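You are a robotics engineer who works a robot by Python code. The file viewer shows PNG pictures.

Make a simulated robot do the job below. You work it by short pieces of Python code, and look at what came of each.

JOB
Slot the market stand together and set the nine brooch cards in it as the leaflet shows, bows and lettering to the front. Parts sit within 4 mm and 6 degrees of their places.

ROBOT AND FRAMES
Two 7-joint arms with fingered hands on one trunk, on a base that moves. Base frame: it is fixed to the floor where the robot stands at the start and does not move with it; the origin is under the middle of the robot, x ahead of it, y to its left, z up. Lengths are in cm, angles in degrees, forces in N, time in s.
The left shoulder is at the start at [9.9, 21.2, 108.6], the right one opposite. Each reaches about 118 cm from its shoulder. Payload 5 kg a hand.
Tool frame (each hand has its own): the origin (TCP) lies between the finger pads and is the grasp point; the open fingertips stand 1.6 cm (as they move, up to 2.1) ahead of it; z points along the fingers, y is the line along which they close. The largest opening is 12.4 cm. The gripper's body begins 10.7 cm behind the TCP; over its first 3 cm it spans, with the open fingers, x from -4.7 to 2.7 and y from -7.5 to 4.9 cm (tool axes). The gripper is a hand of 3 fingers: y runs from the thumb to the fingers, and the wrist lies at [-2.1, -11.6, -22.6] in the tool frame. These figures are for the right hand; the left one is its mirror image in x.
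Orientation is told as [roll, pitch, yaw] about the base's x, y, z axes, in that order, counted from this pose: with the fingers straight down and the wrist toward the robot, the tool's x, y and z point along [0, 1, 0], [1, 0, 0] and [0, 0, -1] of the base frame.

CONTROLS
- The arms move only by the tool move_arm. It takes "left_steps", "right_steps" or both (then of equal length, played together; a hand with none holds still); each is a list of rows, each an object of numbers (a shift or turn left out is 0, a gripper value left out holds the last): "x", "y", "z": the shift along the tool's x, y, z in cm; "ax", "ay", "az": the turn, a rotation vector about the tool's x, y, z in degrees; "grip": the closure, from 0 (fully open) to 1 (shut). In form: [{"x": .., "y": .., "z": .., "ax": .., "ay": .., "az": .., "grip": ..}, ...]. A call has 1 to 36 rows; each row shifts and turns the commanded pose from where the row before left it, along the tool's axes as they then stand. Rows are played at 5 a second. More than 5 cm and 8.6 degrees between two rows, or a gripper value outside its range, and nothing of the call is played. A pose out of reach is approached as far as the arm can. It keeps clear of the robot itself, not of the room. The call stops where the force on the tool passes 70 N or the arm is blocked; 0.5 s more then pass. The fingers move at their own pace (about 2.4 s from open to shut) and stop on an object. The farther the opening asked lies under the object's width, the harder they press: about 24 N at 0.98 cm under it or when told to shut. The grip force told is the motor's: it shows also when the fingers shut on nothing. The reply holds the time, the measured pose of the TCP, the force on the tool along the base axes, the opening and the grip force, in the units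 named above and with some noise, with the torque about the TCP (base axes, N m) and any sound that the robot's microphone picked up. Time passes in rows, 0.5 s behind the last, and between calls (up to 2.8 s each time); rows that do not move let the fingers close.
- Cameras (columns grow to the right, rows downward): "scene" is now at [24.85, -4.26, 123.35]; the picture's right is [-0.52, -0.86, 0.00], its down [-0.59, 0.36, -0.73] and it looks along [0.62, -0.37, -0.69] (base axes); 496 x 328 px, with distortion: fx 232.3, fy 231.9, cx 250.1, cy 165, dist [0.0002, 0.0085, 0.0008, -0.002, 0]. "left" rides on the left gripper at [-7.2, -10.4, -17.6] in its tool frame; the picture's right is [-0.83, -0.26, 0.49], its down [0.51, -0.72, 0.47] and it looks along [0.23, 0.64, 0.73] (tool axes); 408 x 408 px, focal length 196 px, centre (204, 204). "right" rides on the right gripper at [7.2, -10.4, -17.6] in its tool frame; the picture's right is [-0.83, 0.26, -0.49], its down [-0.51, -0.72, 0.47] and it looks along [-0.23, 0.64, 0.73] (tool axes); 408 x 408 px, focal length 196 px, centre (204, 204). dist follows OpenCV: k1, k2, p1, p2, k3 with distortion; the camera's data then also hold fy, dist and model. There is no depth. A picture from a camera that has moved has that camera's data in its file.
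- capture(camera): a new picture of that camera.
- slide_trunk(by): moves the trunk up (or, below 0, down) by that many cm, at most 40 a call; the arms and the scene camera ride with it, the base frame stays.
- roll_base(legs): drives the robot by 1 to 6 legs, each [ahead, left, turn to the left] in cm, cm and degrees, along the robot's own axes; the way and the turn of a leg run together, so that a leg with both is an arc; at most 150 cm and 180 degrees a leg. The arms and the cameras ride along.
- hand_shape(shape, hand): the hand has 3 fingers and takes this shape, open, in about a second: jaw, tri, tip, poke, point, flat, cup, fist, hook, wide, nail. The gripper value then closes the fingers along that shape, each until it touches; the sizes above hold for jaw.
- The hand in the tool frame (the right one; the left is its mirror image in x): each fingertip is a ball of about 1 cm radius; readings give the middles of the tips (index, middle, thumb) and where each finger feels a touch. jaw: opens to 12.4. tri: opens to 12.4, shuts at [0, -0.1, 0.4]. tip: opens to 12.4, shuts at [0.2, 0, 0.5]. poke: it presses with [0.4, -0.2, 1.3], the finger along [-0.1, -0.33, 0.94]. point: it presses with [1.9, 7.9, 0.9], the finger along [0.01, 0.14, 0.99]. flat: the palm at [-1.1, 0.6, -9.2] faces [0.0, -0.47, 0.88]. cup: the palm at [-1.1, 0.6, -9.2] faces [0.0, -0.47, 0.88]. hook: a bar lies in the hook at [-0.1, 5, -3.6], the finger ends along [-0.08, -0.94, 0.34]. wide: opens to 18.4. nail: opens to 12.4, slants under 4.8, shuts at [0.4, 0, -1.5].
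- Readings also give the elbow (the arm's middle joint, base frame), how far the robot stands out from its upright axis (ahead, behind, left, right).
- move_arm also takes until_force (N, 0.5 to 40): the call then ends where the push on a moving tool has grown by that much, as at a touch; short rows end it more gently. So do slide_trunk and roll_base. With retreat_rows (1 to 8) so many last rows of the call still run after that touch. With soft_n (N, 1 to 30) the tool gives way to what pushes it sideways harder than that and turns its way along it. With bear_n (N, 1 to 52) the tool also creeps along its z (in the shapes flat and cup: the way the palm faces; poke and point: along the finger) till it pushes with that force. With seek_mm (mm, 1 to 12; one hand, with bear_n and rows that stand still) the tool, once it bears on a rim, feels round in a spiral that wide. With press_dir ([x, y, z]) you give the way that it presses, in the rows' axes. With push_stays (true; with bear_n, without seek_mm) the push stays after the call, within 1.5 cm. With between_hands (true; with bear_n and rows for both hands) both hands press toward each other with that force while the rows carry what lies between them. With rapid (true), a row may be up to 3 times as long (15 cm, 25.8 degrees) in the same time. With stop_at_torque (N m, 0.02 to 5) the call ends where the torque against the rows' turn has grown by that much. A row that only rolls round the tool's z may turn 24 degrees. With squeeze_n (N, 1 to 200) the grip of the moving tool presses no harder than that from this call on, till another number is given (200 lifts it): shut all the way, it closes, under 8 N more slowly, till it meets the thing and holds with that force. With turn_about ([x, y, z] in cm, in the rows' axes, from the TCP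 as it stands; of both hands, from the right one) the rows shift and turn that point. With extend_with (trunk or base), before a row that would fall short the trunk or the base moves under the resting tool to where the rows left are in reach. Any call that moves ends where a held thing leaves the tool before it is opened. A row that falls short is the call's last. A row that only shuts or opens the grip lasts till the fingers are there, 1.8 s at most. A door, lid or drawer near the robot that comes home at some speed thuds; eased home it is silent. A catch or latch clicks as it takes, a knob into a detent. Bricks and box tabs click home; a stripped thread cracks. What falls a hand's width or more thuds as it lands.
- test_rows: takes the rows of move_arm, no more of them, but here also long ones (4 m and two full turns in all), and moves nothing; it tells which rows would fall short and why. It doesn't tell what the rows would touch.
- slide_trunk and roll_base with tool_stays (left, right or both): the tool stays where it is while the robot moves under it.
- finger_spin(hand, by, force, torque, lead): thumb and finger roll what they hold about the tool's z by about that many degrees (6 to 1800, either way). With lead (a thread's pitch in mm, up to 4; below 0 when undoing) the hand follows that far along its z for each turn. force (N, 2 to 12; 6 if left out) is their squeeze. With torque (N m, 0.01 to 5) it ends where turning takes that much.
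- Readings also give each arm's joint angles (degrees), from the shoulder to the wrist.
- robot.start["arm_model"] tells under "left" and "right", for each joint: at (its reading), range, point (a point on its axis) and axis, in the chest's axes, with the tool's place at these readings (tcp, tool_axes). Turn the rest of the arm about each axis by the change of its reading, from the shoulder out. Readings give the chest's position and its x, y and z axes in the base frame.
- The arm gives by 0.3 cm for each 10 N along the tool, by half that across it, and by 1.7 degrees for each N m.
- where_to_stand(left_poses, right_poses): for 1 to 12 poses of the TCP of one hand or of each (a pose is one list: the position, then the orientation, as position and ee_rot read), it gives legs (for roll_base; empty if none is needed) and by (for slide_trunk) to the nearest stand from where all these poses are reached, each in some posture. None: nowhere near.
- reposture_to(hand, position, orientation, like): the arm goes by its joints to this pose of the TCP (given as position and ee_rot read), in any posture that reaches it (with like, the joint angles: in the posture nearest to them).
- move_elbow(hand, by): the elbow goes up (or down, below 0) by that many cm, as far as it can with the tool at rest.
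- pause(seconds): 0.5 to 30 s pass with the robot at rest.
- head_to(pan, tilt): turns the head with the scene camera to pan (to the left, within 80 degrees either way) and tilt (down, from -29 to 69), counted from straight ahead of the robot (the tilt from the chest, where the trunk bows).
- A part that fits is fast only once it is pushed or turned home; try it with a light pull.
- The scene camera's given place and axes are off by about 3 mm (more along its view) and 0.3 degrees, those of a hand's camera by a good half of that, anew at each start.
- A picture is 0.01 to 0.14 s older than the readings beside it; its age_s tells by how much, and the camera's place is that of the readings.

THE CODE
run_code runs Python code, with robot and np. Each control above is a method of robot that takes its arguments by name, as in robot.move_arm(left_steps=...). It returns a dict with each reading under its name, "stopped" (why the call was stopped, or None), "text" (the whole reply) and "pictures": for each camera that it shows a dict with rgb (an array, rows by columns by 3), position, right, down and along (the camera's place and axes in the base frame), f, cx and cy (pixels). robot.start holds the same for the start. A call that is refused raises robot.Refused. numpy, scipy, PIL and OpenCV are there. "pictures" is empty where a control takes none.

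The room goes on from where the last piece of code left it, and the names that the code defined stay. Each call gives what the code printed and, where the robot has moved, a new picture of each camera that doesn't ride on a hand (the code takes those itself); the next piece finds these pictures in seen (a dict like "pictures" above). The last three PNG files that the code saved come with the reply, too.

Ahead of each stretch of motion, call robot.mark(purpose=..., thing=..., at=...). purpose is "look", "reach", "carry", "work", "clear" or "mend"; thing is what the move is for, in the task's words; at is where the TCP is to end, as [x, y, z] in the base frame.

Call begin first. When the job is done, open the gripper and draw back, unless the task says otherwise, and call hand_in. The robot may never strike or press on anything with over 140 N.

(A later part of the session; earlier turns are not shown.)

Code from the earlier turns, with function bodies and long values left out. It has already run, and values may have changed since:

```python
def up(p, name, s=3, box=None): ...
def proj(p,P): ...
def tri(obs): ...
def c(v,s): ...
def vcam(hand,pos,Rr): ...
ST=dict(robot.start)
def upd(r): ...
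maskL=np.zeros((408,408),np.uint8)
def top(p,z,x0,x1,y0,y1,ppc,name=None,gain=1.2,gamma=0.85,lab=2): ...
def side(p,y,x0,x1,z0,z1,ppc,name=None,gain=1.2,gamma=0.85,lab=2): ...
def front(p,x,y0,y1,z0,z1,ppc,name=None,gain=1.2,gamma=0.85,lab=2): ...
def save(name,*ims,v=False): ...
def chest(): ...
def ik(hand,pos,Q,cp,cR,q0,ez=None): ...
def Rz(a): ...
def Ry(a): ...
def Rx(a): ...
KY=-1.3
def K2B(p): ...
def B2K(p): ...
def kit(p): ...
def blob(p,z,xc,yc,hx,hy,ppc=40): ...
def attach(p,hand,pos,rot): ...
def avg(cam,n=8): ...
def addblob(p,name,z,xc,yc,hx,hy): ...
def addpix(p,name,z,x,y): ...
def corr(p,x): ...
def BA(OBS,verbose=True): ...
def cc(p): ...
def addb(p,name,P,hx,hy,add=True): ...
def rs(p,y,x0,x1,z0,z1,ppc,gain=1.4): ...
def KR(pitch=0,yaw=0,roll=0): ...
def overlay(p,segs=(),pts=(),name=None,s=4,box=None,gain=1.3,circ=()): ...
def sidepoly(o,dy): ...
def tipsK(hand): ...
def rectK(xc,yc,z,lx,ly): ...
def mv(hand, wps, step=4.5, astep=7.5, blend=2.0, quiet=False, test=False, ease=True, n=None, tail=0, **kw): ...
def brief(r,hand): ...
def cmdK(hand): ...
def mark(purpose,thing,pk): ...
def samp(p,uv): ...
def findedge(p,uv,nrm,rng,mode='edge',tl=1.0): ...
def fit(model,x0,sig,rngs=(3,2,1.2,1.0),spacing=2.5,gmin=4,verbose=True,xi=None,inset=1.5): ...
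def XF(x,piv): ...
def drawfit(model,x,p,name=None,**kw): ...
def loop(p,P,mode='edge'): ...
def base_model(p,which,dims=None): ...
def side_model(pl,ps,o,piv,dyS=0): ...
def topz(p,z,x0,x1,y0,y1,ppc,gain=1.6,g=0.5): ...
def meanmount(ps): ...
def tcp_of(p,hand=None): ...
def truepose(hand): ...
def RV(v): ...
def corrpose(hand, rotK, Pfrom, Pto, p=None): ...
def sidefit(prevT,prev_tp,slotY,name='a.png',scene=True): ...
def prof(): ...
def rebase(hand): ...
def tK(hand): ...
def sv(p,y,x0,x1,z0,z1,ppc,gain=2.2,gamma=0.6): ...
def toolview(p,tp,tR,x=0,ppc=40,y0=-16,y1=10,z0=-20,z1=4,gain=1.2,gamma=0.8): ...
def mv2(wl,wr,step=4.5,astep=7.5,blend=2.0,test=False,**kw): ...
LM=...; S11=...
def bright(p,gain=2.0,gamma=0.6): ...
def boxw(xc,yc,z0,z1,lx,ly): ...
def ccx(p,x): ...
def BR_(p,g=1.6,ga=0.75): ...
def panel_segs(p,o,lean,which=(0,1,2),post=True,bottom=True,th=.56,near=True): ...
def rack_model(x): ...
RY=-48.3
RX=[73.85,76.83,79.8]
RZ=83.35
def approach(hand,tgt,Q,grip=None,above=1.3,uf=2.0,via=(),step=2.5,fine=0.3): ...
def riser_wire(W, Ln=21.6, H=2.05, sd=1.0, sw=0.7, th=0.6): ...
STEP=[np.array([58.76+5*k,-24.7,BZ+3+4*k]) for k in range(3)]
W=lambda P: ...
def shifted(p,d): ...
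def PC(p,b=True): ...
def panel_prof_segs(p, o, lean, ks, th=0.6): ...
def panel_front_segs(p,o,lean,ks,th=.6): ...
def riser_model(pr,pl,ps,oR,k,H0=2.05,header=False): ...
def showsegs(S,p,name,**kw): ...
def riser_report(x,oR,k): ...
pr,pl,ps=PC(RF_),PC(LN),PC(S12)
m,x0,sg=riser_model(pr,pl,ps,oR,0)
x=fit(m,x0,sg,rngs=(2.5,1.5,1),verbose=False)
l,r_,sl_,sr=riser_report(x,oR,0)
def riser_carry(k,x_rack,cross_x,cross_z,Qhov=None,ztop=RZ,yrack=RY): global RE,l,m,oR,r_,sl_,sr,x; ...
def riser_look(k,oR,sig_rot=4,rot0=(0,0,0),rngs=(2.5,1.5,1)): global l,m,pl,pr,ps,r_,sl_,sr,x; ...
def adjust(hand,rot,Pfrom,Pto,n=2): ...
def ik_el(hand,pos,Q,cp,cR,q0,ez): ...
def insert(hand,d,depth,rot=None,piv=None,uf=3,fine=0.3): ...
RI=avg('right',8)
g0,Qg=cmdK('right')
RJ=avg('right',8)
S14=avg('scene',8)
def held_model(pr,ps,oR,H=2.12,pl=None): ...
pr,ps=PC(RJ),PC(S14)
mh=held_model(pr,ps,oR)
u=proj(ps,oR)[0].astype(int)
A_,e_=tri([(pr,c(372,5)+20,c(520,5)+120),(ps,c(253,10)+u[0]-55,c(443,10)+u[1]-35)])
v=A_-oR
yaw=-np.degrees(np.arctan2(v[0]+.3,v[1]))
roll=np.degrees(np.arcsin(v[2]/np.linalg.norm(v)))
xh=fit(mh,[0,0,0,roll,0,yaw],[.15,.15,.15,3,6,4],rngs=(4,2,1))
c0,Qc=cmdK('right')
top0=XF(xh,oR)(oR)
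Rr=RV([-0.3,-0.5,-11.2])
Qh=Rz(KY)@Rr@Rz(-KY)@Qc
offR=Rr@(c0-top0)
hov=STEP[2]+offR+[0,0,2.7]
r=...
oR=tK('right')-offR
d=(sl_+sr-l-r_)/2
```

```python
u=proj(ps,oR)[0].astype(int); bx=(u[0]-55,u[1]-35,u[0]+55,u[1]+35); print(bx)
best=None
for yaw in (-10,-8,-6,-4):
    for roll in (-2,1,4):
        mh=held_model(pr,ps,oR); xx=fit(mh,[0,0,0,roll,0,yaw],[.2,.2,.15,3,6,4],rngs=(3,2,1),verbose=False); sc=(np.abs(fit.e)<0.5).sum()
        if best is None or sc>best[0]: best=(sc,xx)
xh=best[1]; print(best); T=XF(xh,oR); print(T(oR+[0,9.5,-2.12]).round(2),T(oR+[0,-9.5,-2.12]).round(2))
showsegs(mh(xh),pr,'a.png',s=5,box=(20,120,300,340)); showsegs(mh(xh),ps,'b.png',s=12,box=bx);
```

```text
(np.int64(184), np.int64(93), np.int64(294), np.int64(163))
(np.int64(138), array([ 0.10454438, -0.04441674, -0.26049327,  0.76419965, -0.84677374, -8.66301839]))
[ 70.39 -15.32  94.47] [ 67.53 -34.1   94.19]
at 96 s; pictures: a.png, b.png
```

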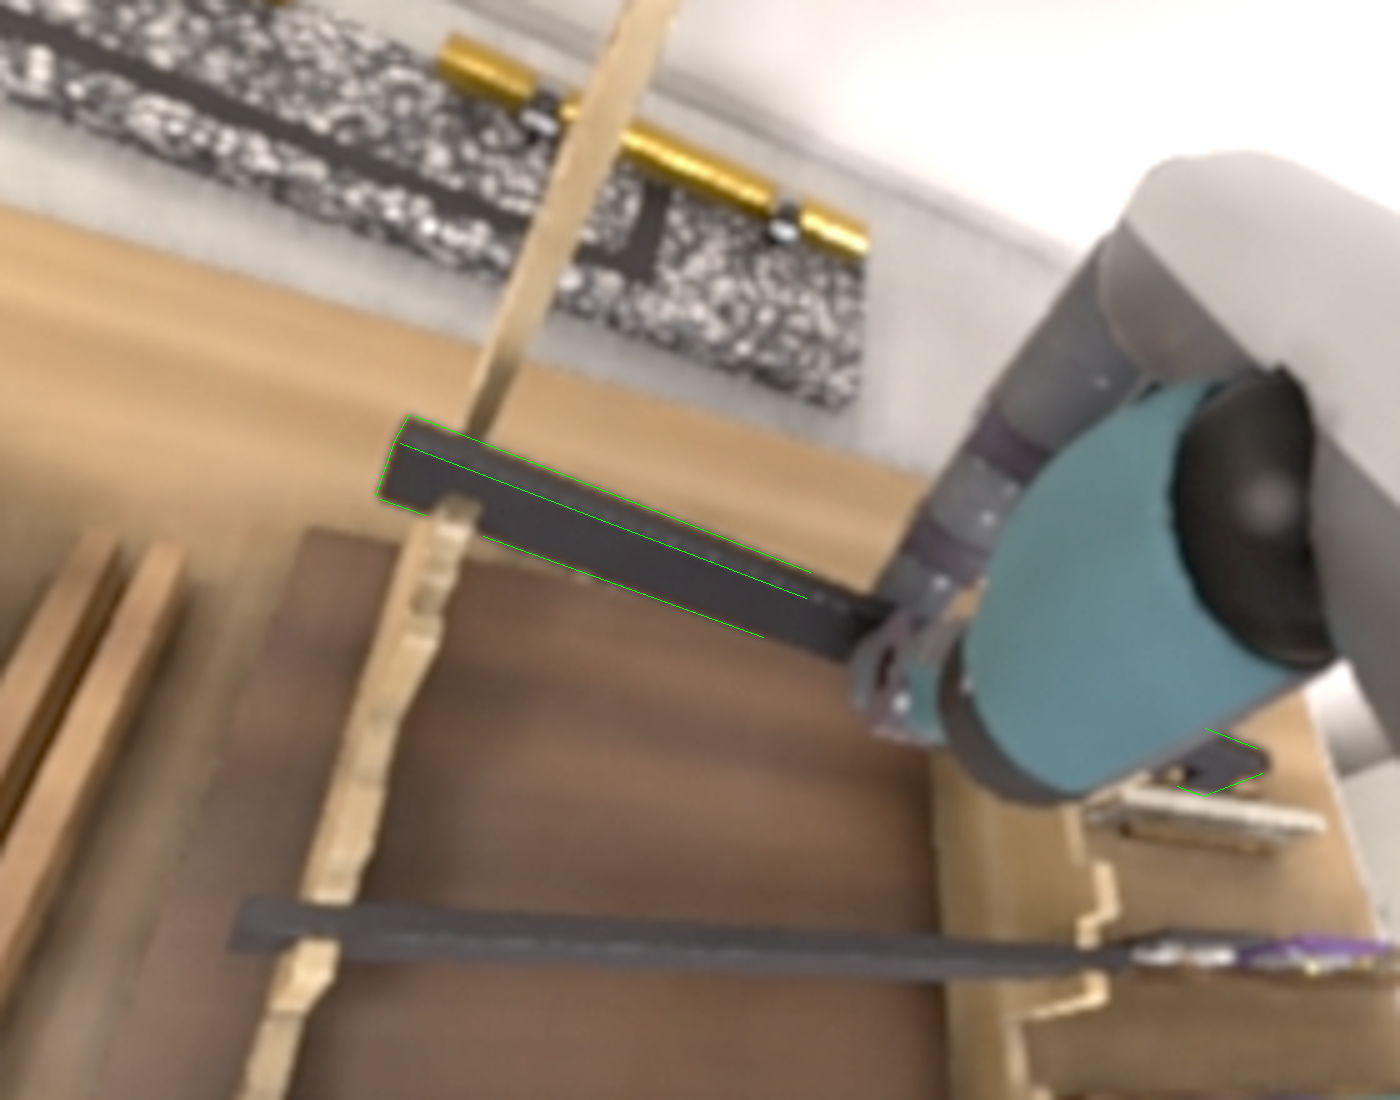

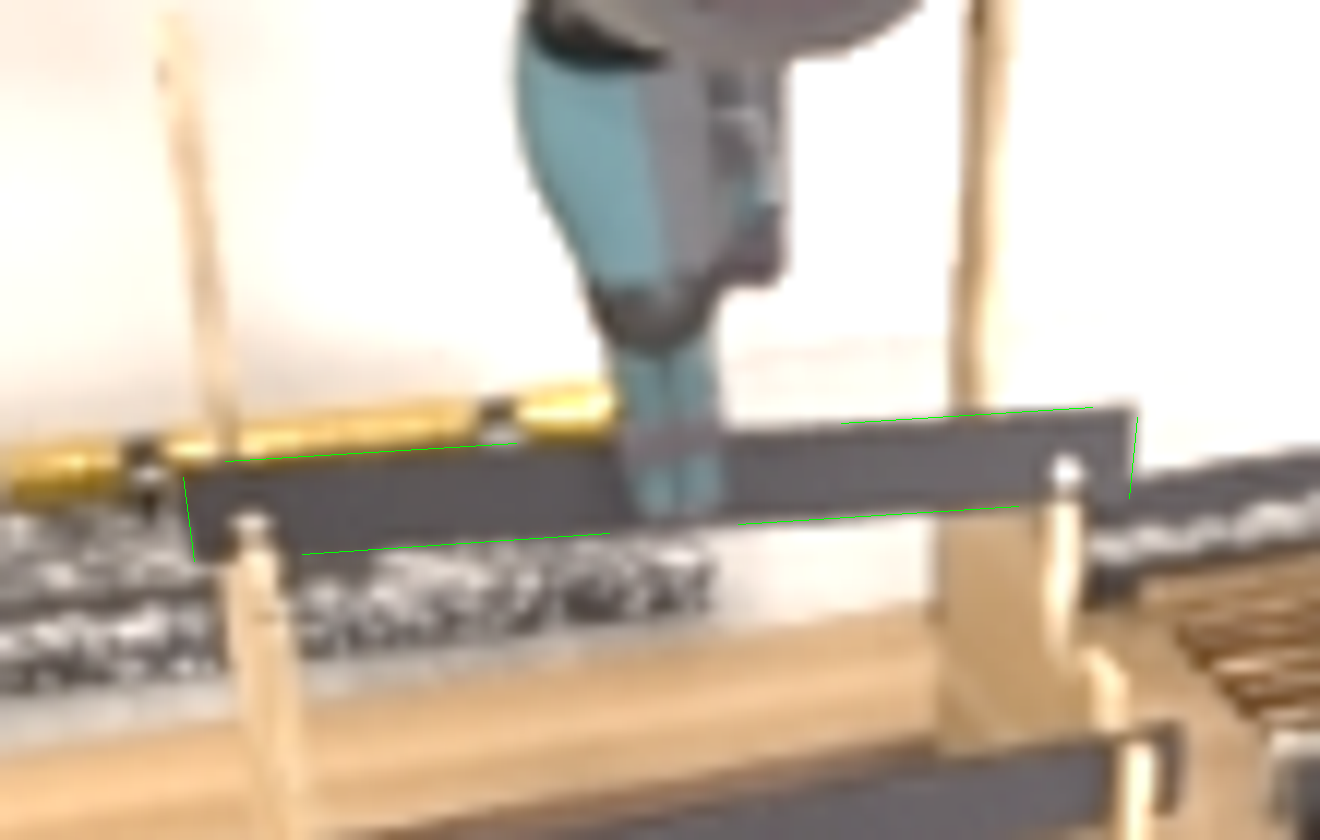

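```python
pr,ps=PC(avg('right',8)),PC(avg('scene',8)); mh=held_model(pr,ps,oR); x2=fit(mh,xh,[.2,.2,.15,3,6,4],rngs=(3,2,1)); print(r['right_fingertips'])
T=XF(x2,oR); print(T(oR+[0,9.5,-2.12]).round(2),T(oR+[0,-9.5,-2.12]).round(2))
```

```text
n 144 mad px 0.09 x [ 0.13 -0.04 -0.3   0.59 -0.66 -8.78] sd [0.03 0.02 0.04 0.3  0.41 0.2 ]
[[0.3, 0.87, 0.46], [-1.31, -0.24, -7.04], [0.01, -1.03, 0.27]]
[ 70.43 -15.32  94.4 ] [ 67.54 -34.1   94.19]
at 96 s; pictures: none, as the robot has not moved
```

```python
l,r_=T(oR+[0,9.5,-2.12]),T(oR+[0,-9.5,-2.12]); mid=(l+r_)/2; top0=T(oR)
to=np.array([68.75,-24.72,94.3]); rot=[-0.55,0.5,8.75]
rebase('right'); c0,Qc=cmdK('right'); Rr=RV(rot); pk=to+Rr@(c0-mid); Qn=Rz(KY)@Rr@Rz(-KY)@Qc
Qm=Rz(KY)@RV([-0.3,0.2,2])@Rz(-KY)@Qc
r=mv('right',[(c0+[0,0,0.6],Qm),(pk+[0,0,0.6],Qn),(pk,Qn)],step=0.6,astep=3.0,blend=0.2); print(r['right_fingertips'])
oR=to+Rr@(top0-mid)
def held_model2(pr,ps,pl,oR,k):
    base,x0,sg=riser_model(pr,pl,ps,oR,k,2.12)
    def m(x):
        S=base(x); b=[s for s in S if s[0]['rgb'] is pl['rgb']]; drop={id(s) for s in b[2:5]}
        return [s for s in S if id(s) not in drop]
    x0[7:9]=21.8,.65; sg[6:9]=.02; sg[3:6]=2,4,2; x0[16:22]=0,-.1,.03,.05,.1,0
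    return m,x0,sg
def look3(oR,k=2,rngs=(3,2,1.2,1),x_rot=(0,0,0)):
    global pr,ps,pl,m,x,l,r_,sl_,sr
    pr,ps,pl=PC(avg('right',8)),PC(avg('scene',8)),PC(avg('left',8)); m,x0,sg=held_model2(pr,ps,pl,oR,k); x0[3:6]=x_rot
    x=fit(m,x0,sg,rngs=rngs,verbose=False); print('mad',np.median(np.abs(fit.e)).round(2),x[:3].round(2)); l,r_,sl_,sr=riser_report(x,oR,k)
    u=proj(ps,oR)[0].astype(int); showsegs(m(x),pr,'a.png',s=5,box=(20,120,300,340)); showsegs(m(x),ps,'c.png',s=12,box=(u[0]-55,u[1]-25,u[0]+55,u[1]+35))
    u=proj(pl,oR)[0].astype(int); showsegs(m(x),pl,'b.png',s=10,box=(u[0]-50,u[1]-35,u[0]+50,u[1]+60))
look3(oR)
```

```text
right K [ 68.69 -25.01  96.55] rot [-0.7, -5.7, -10.6] F [0.7, 0.0, 0.2] M [0.01, -0.03, 0.01] gap 0.12 gf 23.9 t 97.2 stop None ['right_touch: [[0.15, 0.36, 0.55], -, [0.19, -0.28, 0.37]]']
[[0.3, 0.87, 0.46], [-1.31, -0.24, -7.04], [0.01, -1.03, 0.27]]
mad 0.11 [-0.02  0.04  0.03]
rot [-0.93  0.06 -0.5 ] dims [ 2.12 21.8   0.63  0.78] panels [ 57.79 -15.23  57.71 -34.2   -0.36  -0.11] cams [-0.12 -0.06  0.03  0.13 -0.12 -0.08 -0.09  0.02 -0.01]
left end [ 68.8  -15.22  94.17] slot [ 68.79 -15.3   93.77] | right end [ 68.64 -34.22  94.48] slot [ 68.71 -34.22  93.77]
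at 97 s; pictures: scene, a.png, c.png, b.png
```

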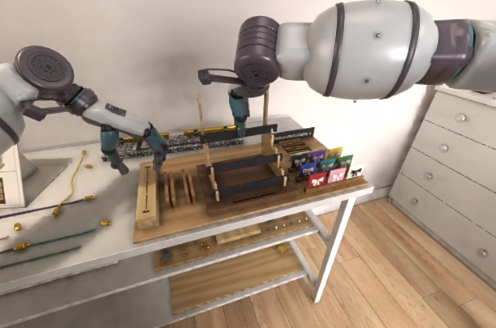

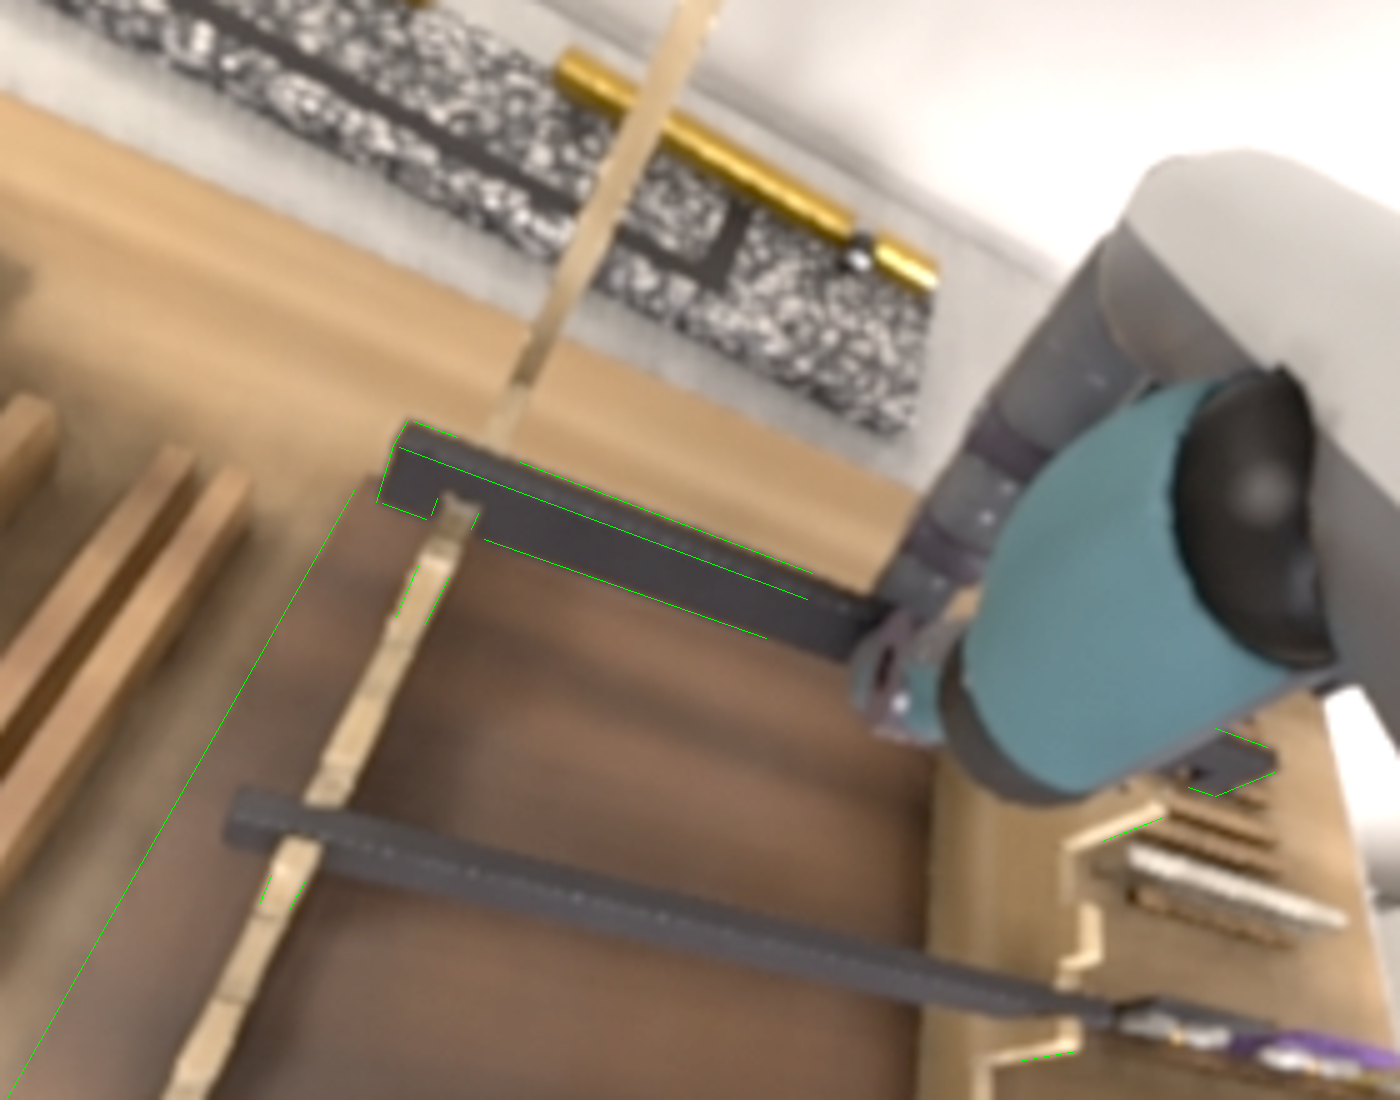

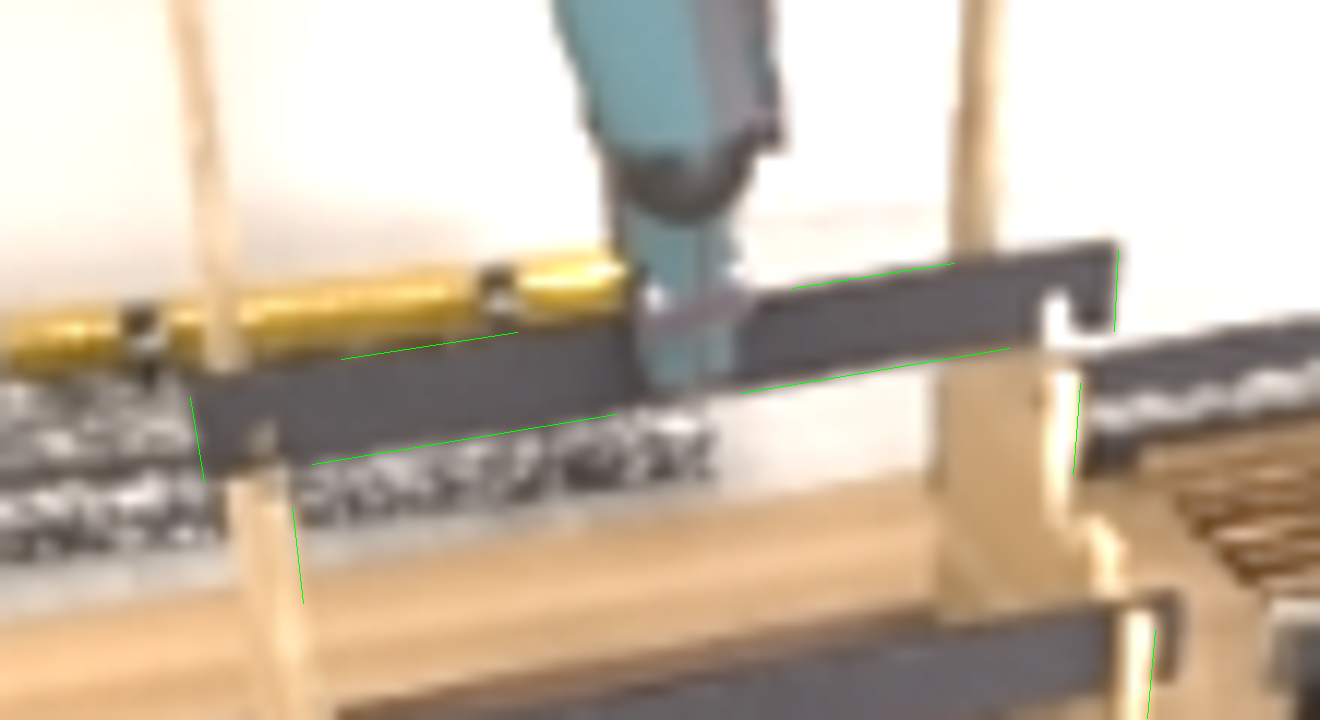

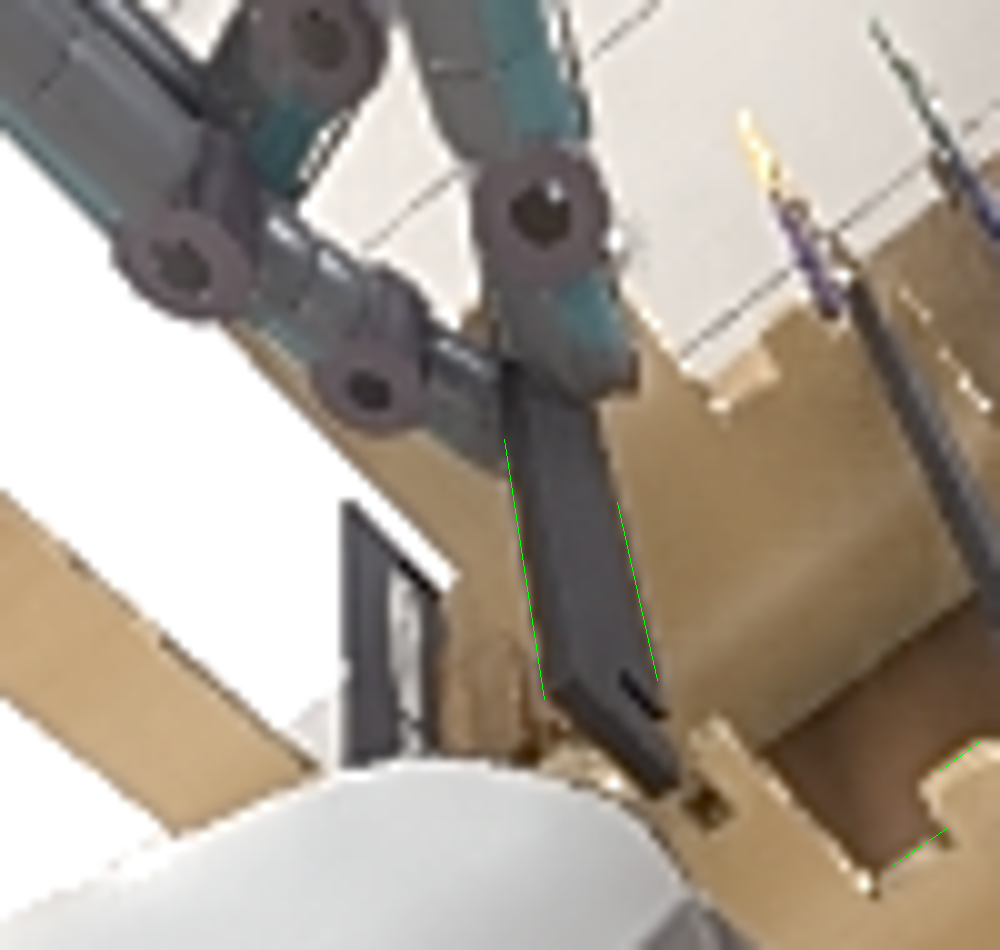

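```python
r,dz=insert('right',[0.03,-0.08],0.55+2.12+0.5,rot=[0.7,0,0.3],piv=(l+r_)/2,uf=5)
RG=avg('right',6); LO_=avg('left',6)
up(BR_(RG),'a.png',5,(20,120,300,340)); up(BR_(LO_),'b.png',10,(130,70,255,175))
```

```text
right went down 2.84 of 3.17 at [ 68.61 -25.07  93.72] aim [ 68.64 -25.06] F [0.8, 0.8, 0.6] M [0.05, 0.01, 0.03] stopped stopped in row 13 (right hand): the force on the tool change gap 0.11 []
at 101 s; pictures: scene, a.png, b.png
```

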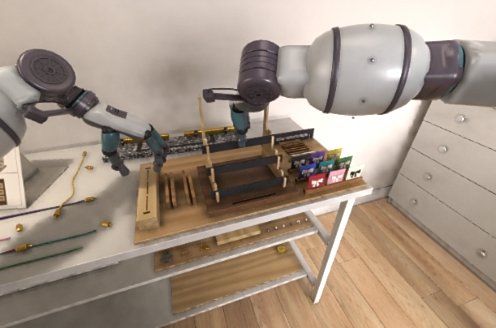

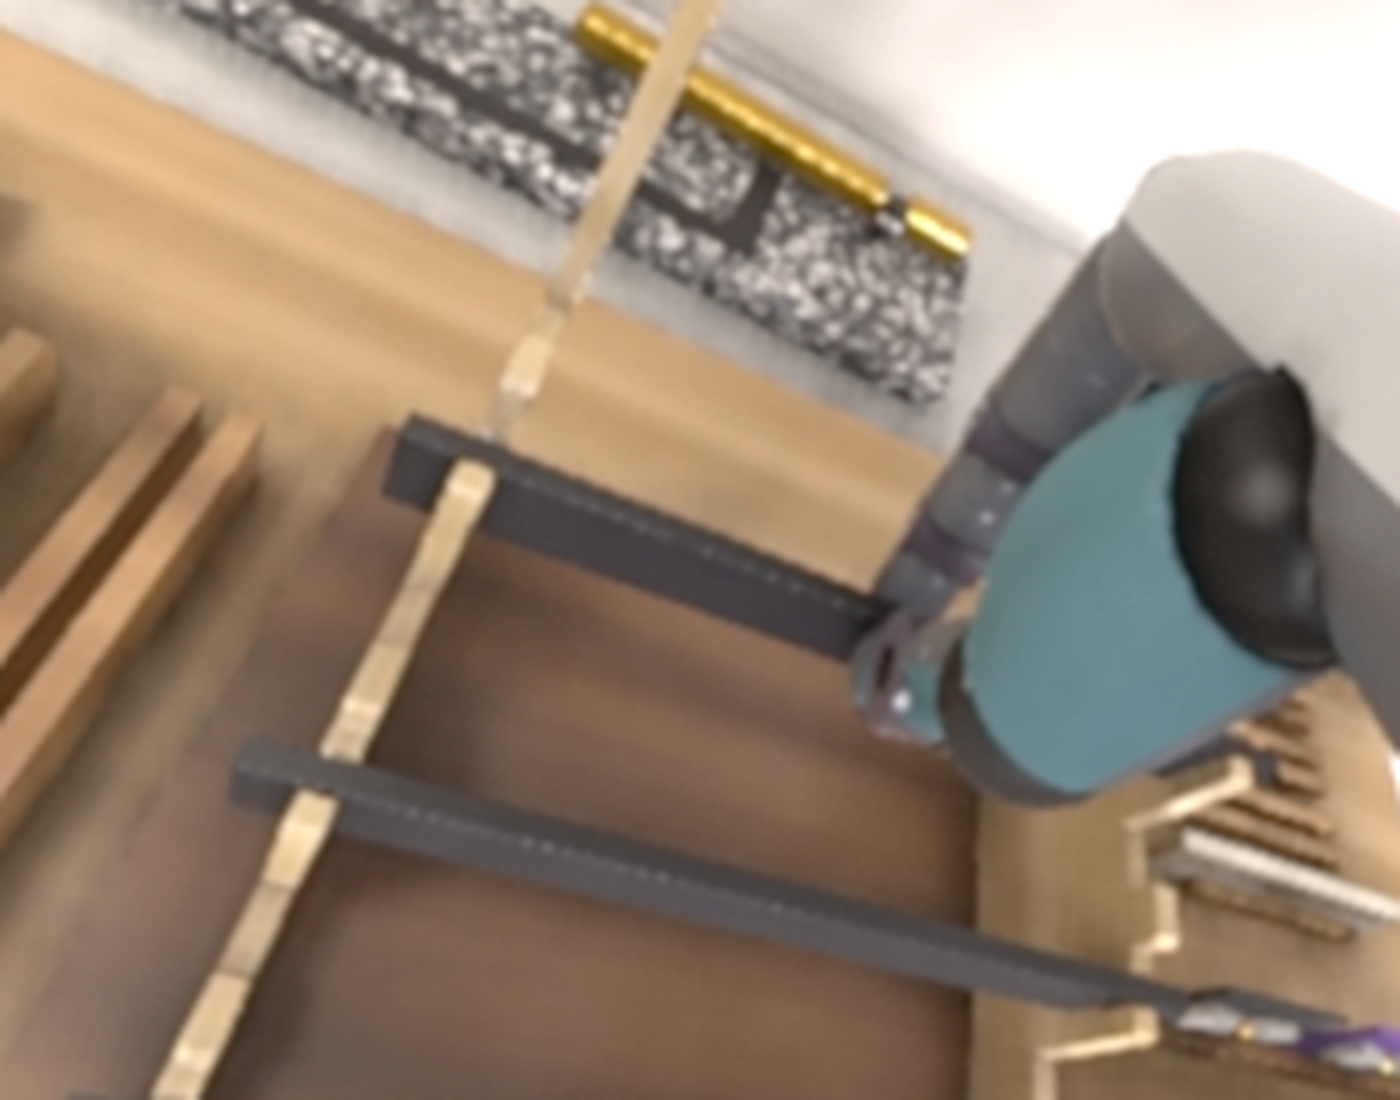

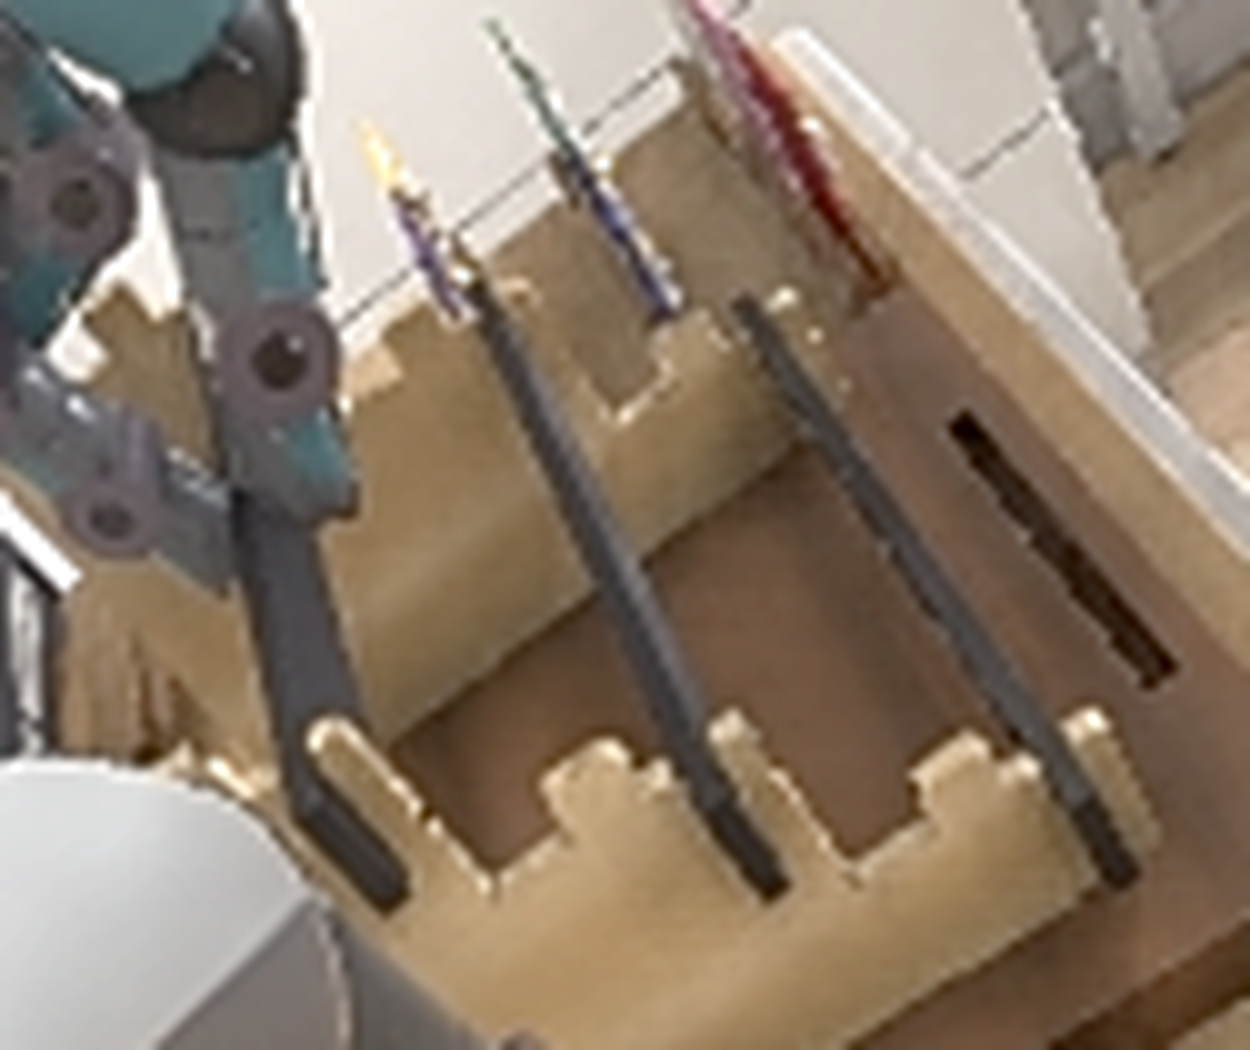

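```python
maskR=maskL[:,::-1]
pts=K2B(np.array([(58+5*k+dx,y,85.8+4*k+1.5) for k in range(3) for dx in (0,5) for y in (-13,-36.2)]))
for pos in [(66,-50,92),(70,-50,92),(66,-54,92)]:
    for yaw in (20,30,40,50,60):
        v=vcam('right',K2B(pos),KR(0,yaw)); uv=proj(v,pts); ii=np.clip(uv,0,407).astype(int)
        ok=((uv>2)&(uv<406)).all(1)&(maskR[ii[:,1],ii[:,0]]==0); print(pos,yaw,B2K(v['position']).round(0),''.join('#' if o else '.' for o in ok))
# shelf stack
pM=cc(LM); save('a.png',top(pM,84.57,54,80,-2,6,48,None,1.3,1,lab=1),side(pM,4.05,54,70,80,86,60,None,1.6,.8,lab=1))
```

```text
(66, -50, 92) 20 [ 54. -47. 110.] .#.#.#.#.#.#
(66, -50, 92) 30 [ 53. -49. 110.] .#######.#.#
(66, -50, 92) 40 [ 53. -51. 110.] ############
(66, -50, 92) 50 [ 54. -53. 110.] ############
(66, -50, 92) 60 [ 54. -55. 110.] ############
(70, -50, 92) 20 [ 58. -47. 110.] ...#.#.#.#.#
(70, -50, 92) 30 [ 57. -49. 110.] .#.#.###.#.#
(70, -50, 92) 40 [ 57. -51. 110.] .#######.###
(70, -50, 92) 50 [ 58. -53. 110.] ############
(70, -50, 92) 60 [ 58. -55. 110.] ############
(66, -54, 92) 20 [ 54. -51. 110.] .#.#.#.#.#.#
(66, -54, 92) 30 [ 53. -53. 110.] .###.#.#.#.#
(66, -54, 92) 40 [ 53. -55. 110.] ########.###
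(66, -54, 92) 50 [ 54. -57. 110.] ############
(66, -54, 92) 60 [ 54. -59. 110.] ############
at 101 s; pictures: a.png
```

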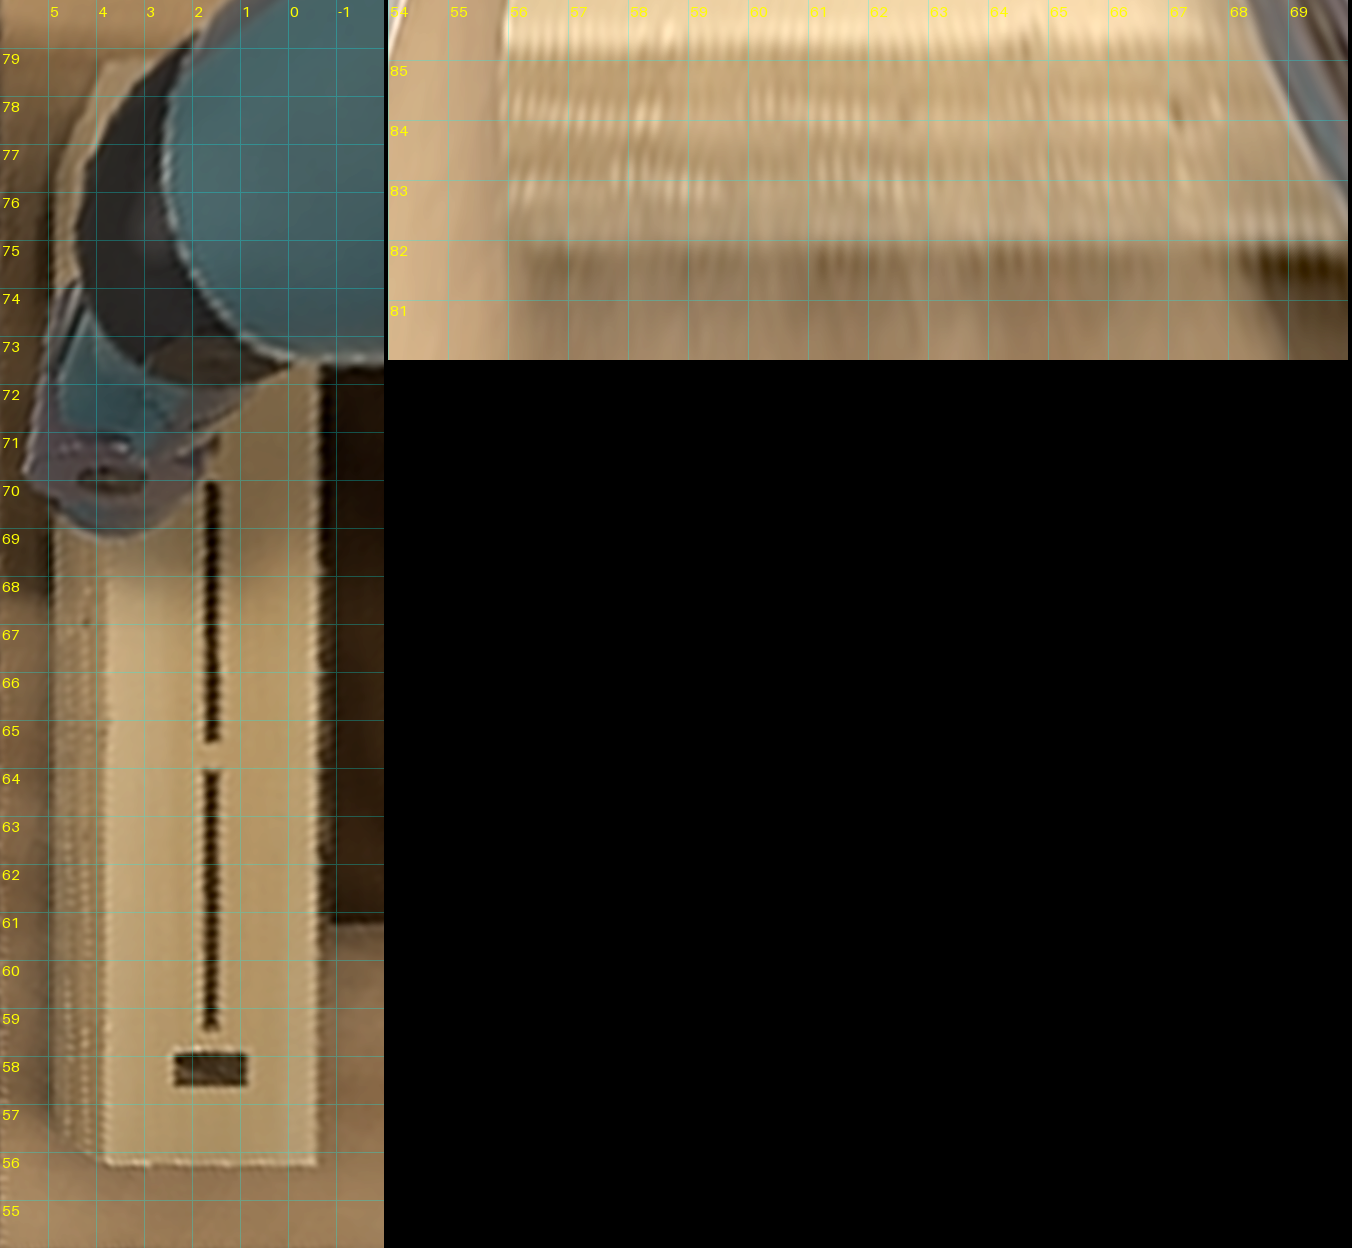

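```python
rebase('right'); c0,Qc=cmdK('right'); park=np.array([66,-50.5,92.5])
w=[(c0+[0,0,3.2],Qc),(np.array([65,-28,98]),KR(-3,0)),(np.array([64.5,-40,97.5]),KR(0,20)),(park,KR(0,42))]
t=mv('right',w,test=True)
mark('clear','riser',park)
r=upd(robot.move_arm(right_steps=[{'grip':0.92}]))
r=mv('right',w,step=4.0); print(r['right_joint angles'],r['right_elbow'])
RK=avg('right',8); S15=avg('scene',10); LR=avg('left',8); tp_,Q_=tcp_of(LR)
up(BR_(RK),'a.png',3.5)
save('b.png',toolview(S15,tp_,Q_,0,50,-9,9,-12,3,1.4,0.7),toolview(S11,tp_,Q_,0,50,-9,9,-12,3,1.4,0.7)); print(Q_.T@(S15['position']-tp_),Q_.T@(S11['position']-tp_),ST['left_fingertips'])
pM=cc(LR); save('c.png',top(pM,83.0,58,68,-11,3,70,None,1.8,.8,lab=1),front(cc(S15),61.4,-11,5,80,86,50,None,1.2,.8,lab=1),v=True)
```

```text
9 every row is in reach
right fingertips at the last pose, as now bent (base frame): [[66.0, -49.7, 91.8], [66.3, -51.6, 99.4], [64.7, -51.1, 92.0]]
right K [ 66.03 -50.42  92.23] rot [0.0, 0.2, 40.7] F [0.7, 0.4, 0.0] M [-0.01, 0.01, 0.06] gap 0.88 gf 0.0 t 104.5 stop None []
[-40.8, 107.6, 81.0, 91.3, 109.2, -59.4, -25.7] [15.26, -70.24, 112.07]
[-54.66118613  10.67625904 -33.86348114] [-53.74566893  25.15921574 -33.34967842] [[-0.78, 3.72, 0.55], [1.59, 3.75, 0.51], [0.1, -3.9, 0.32]]
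at 105 s; pictures: scene, a.png, b.png, c.png
```

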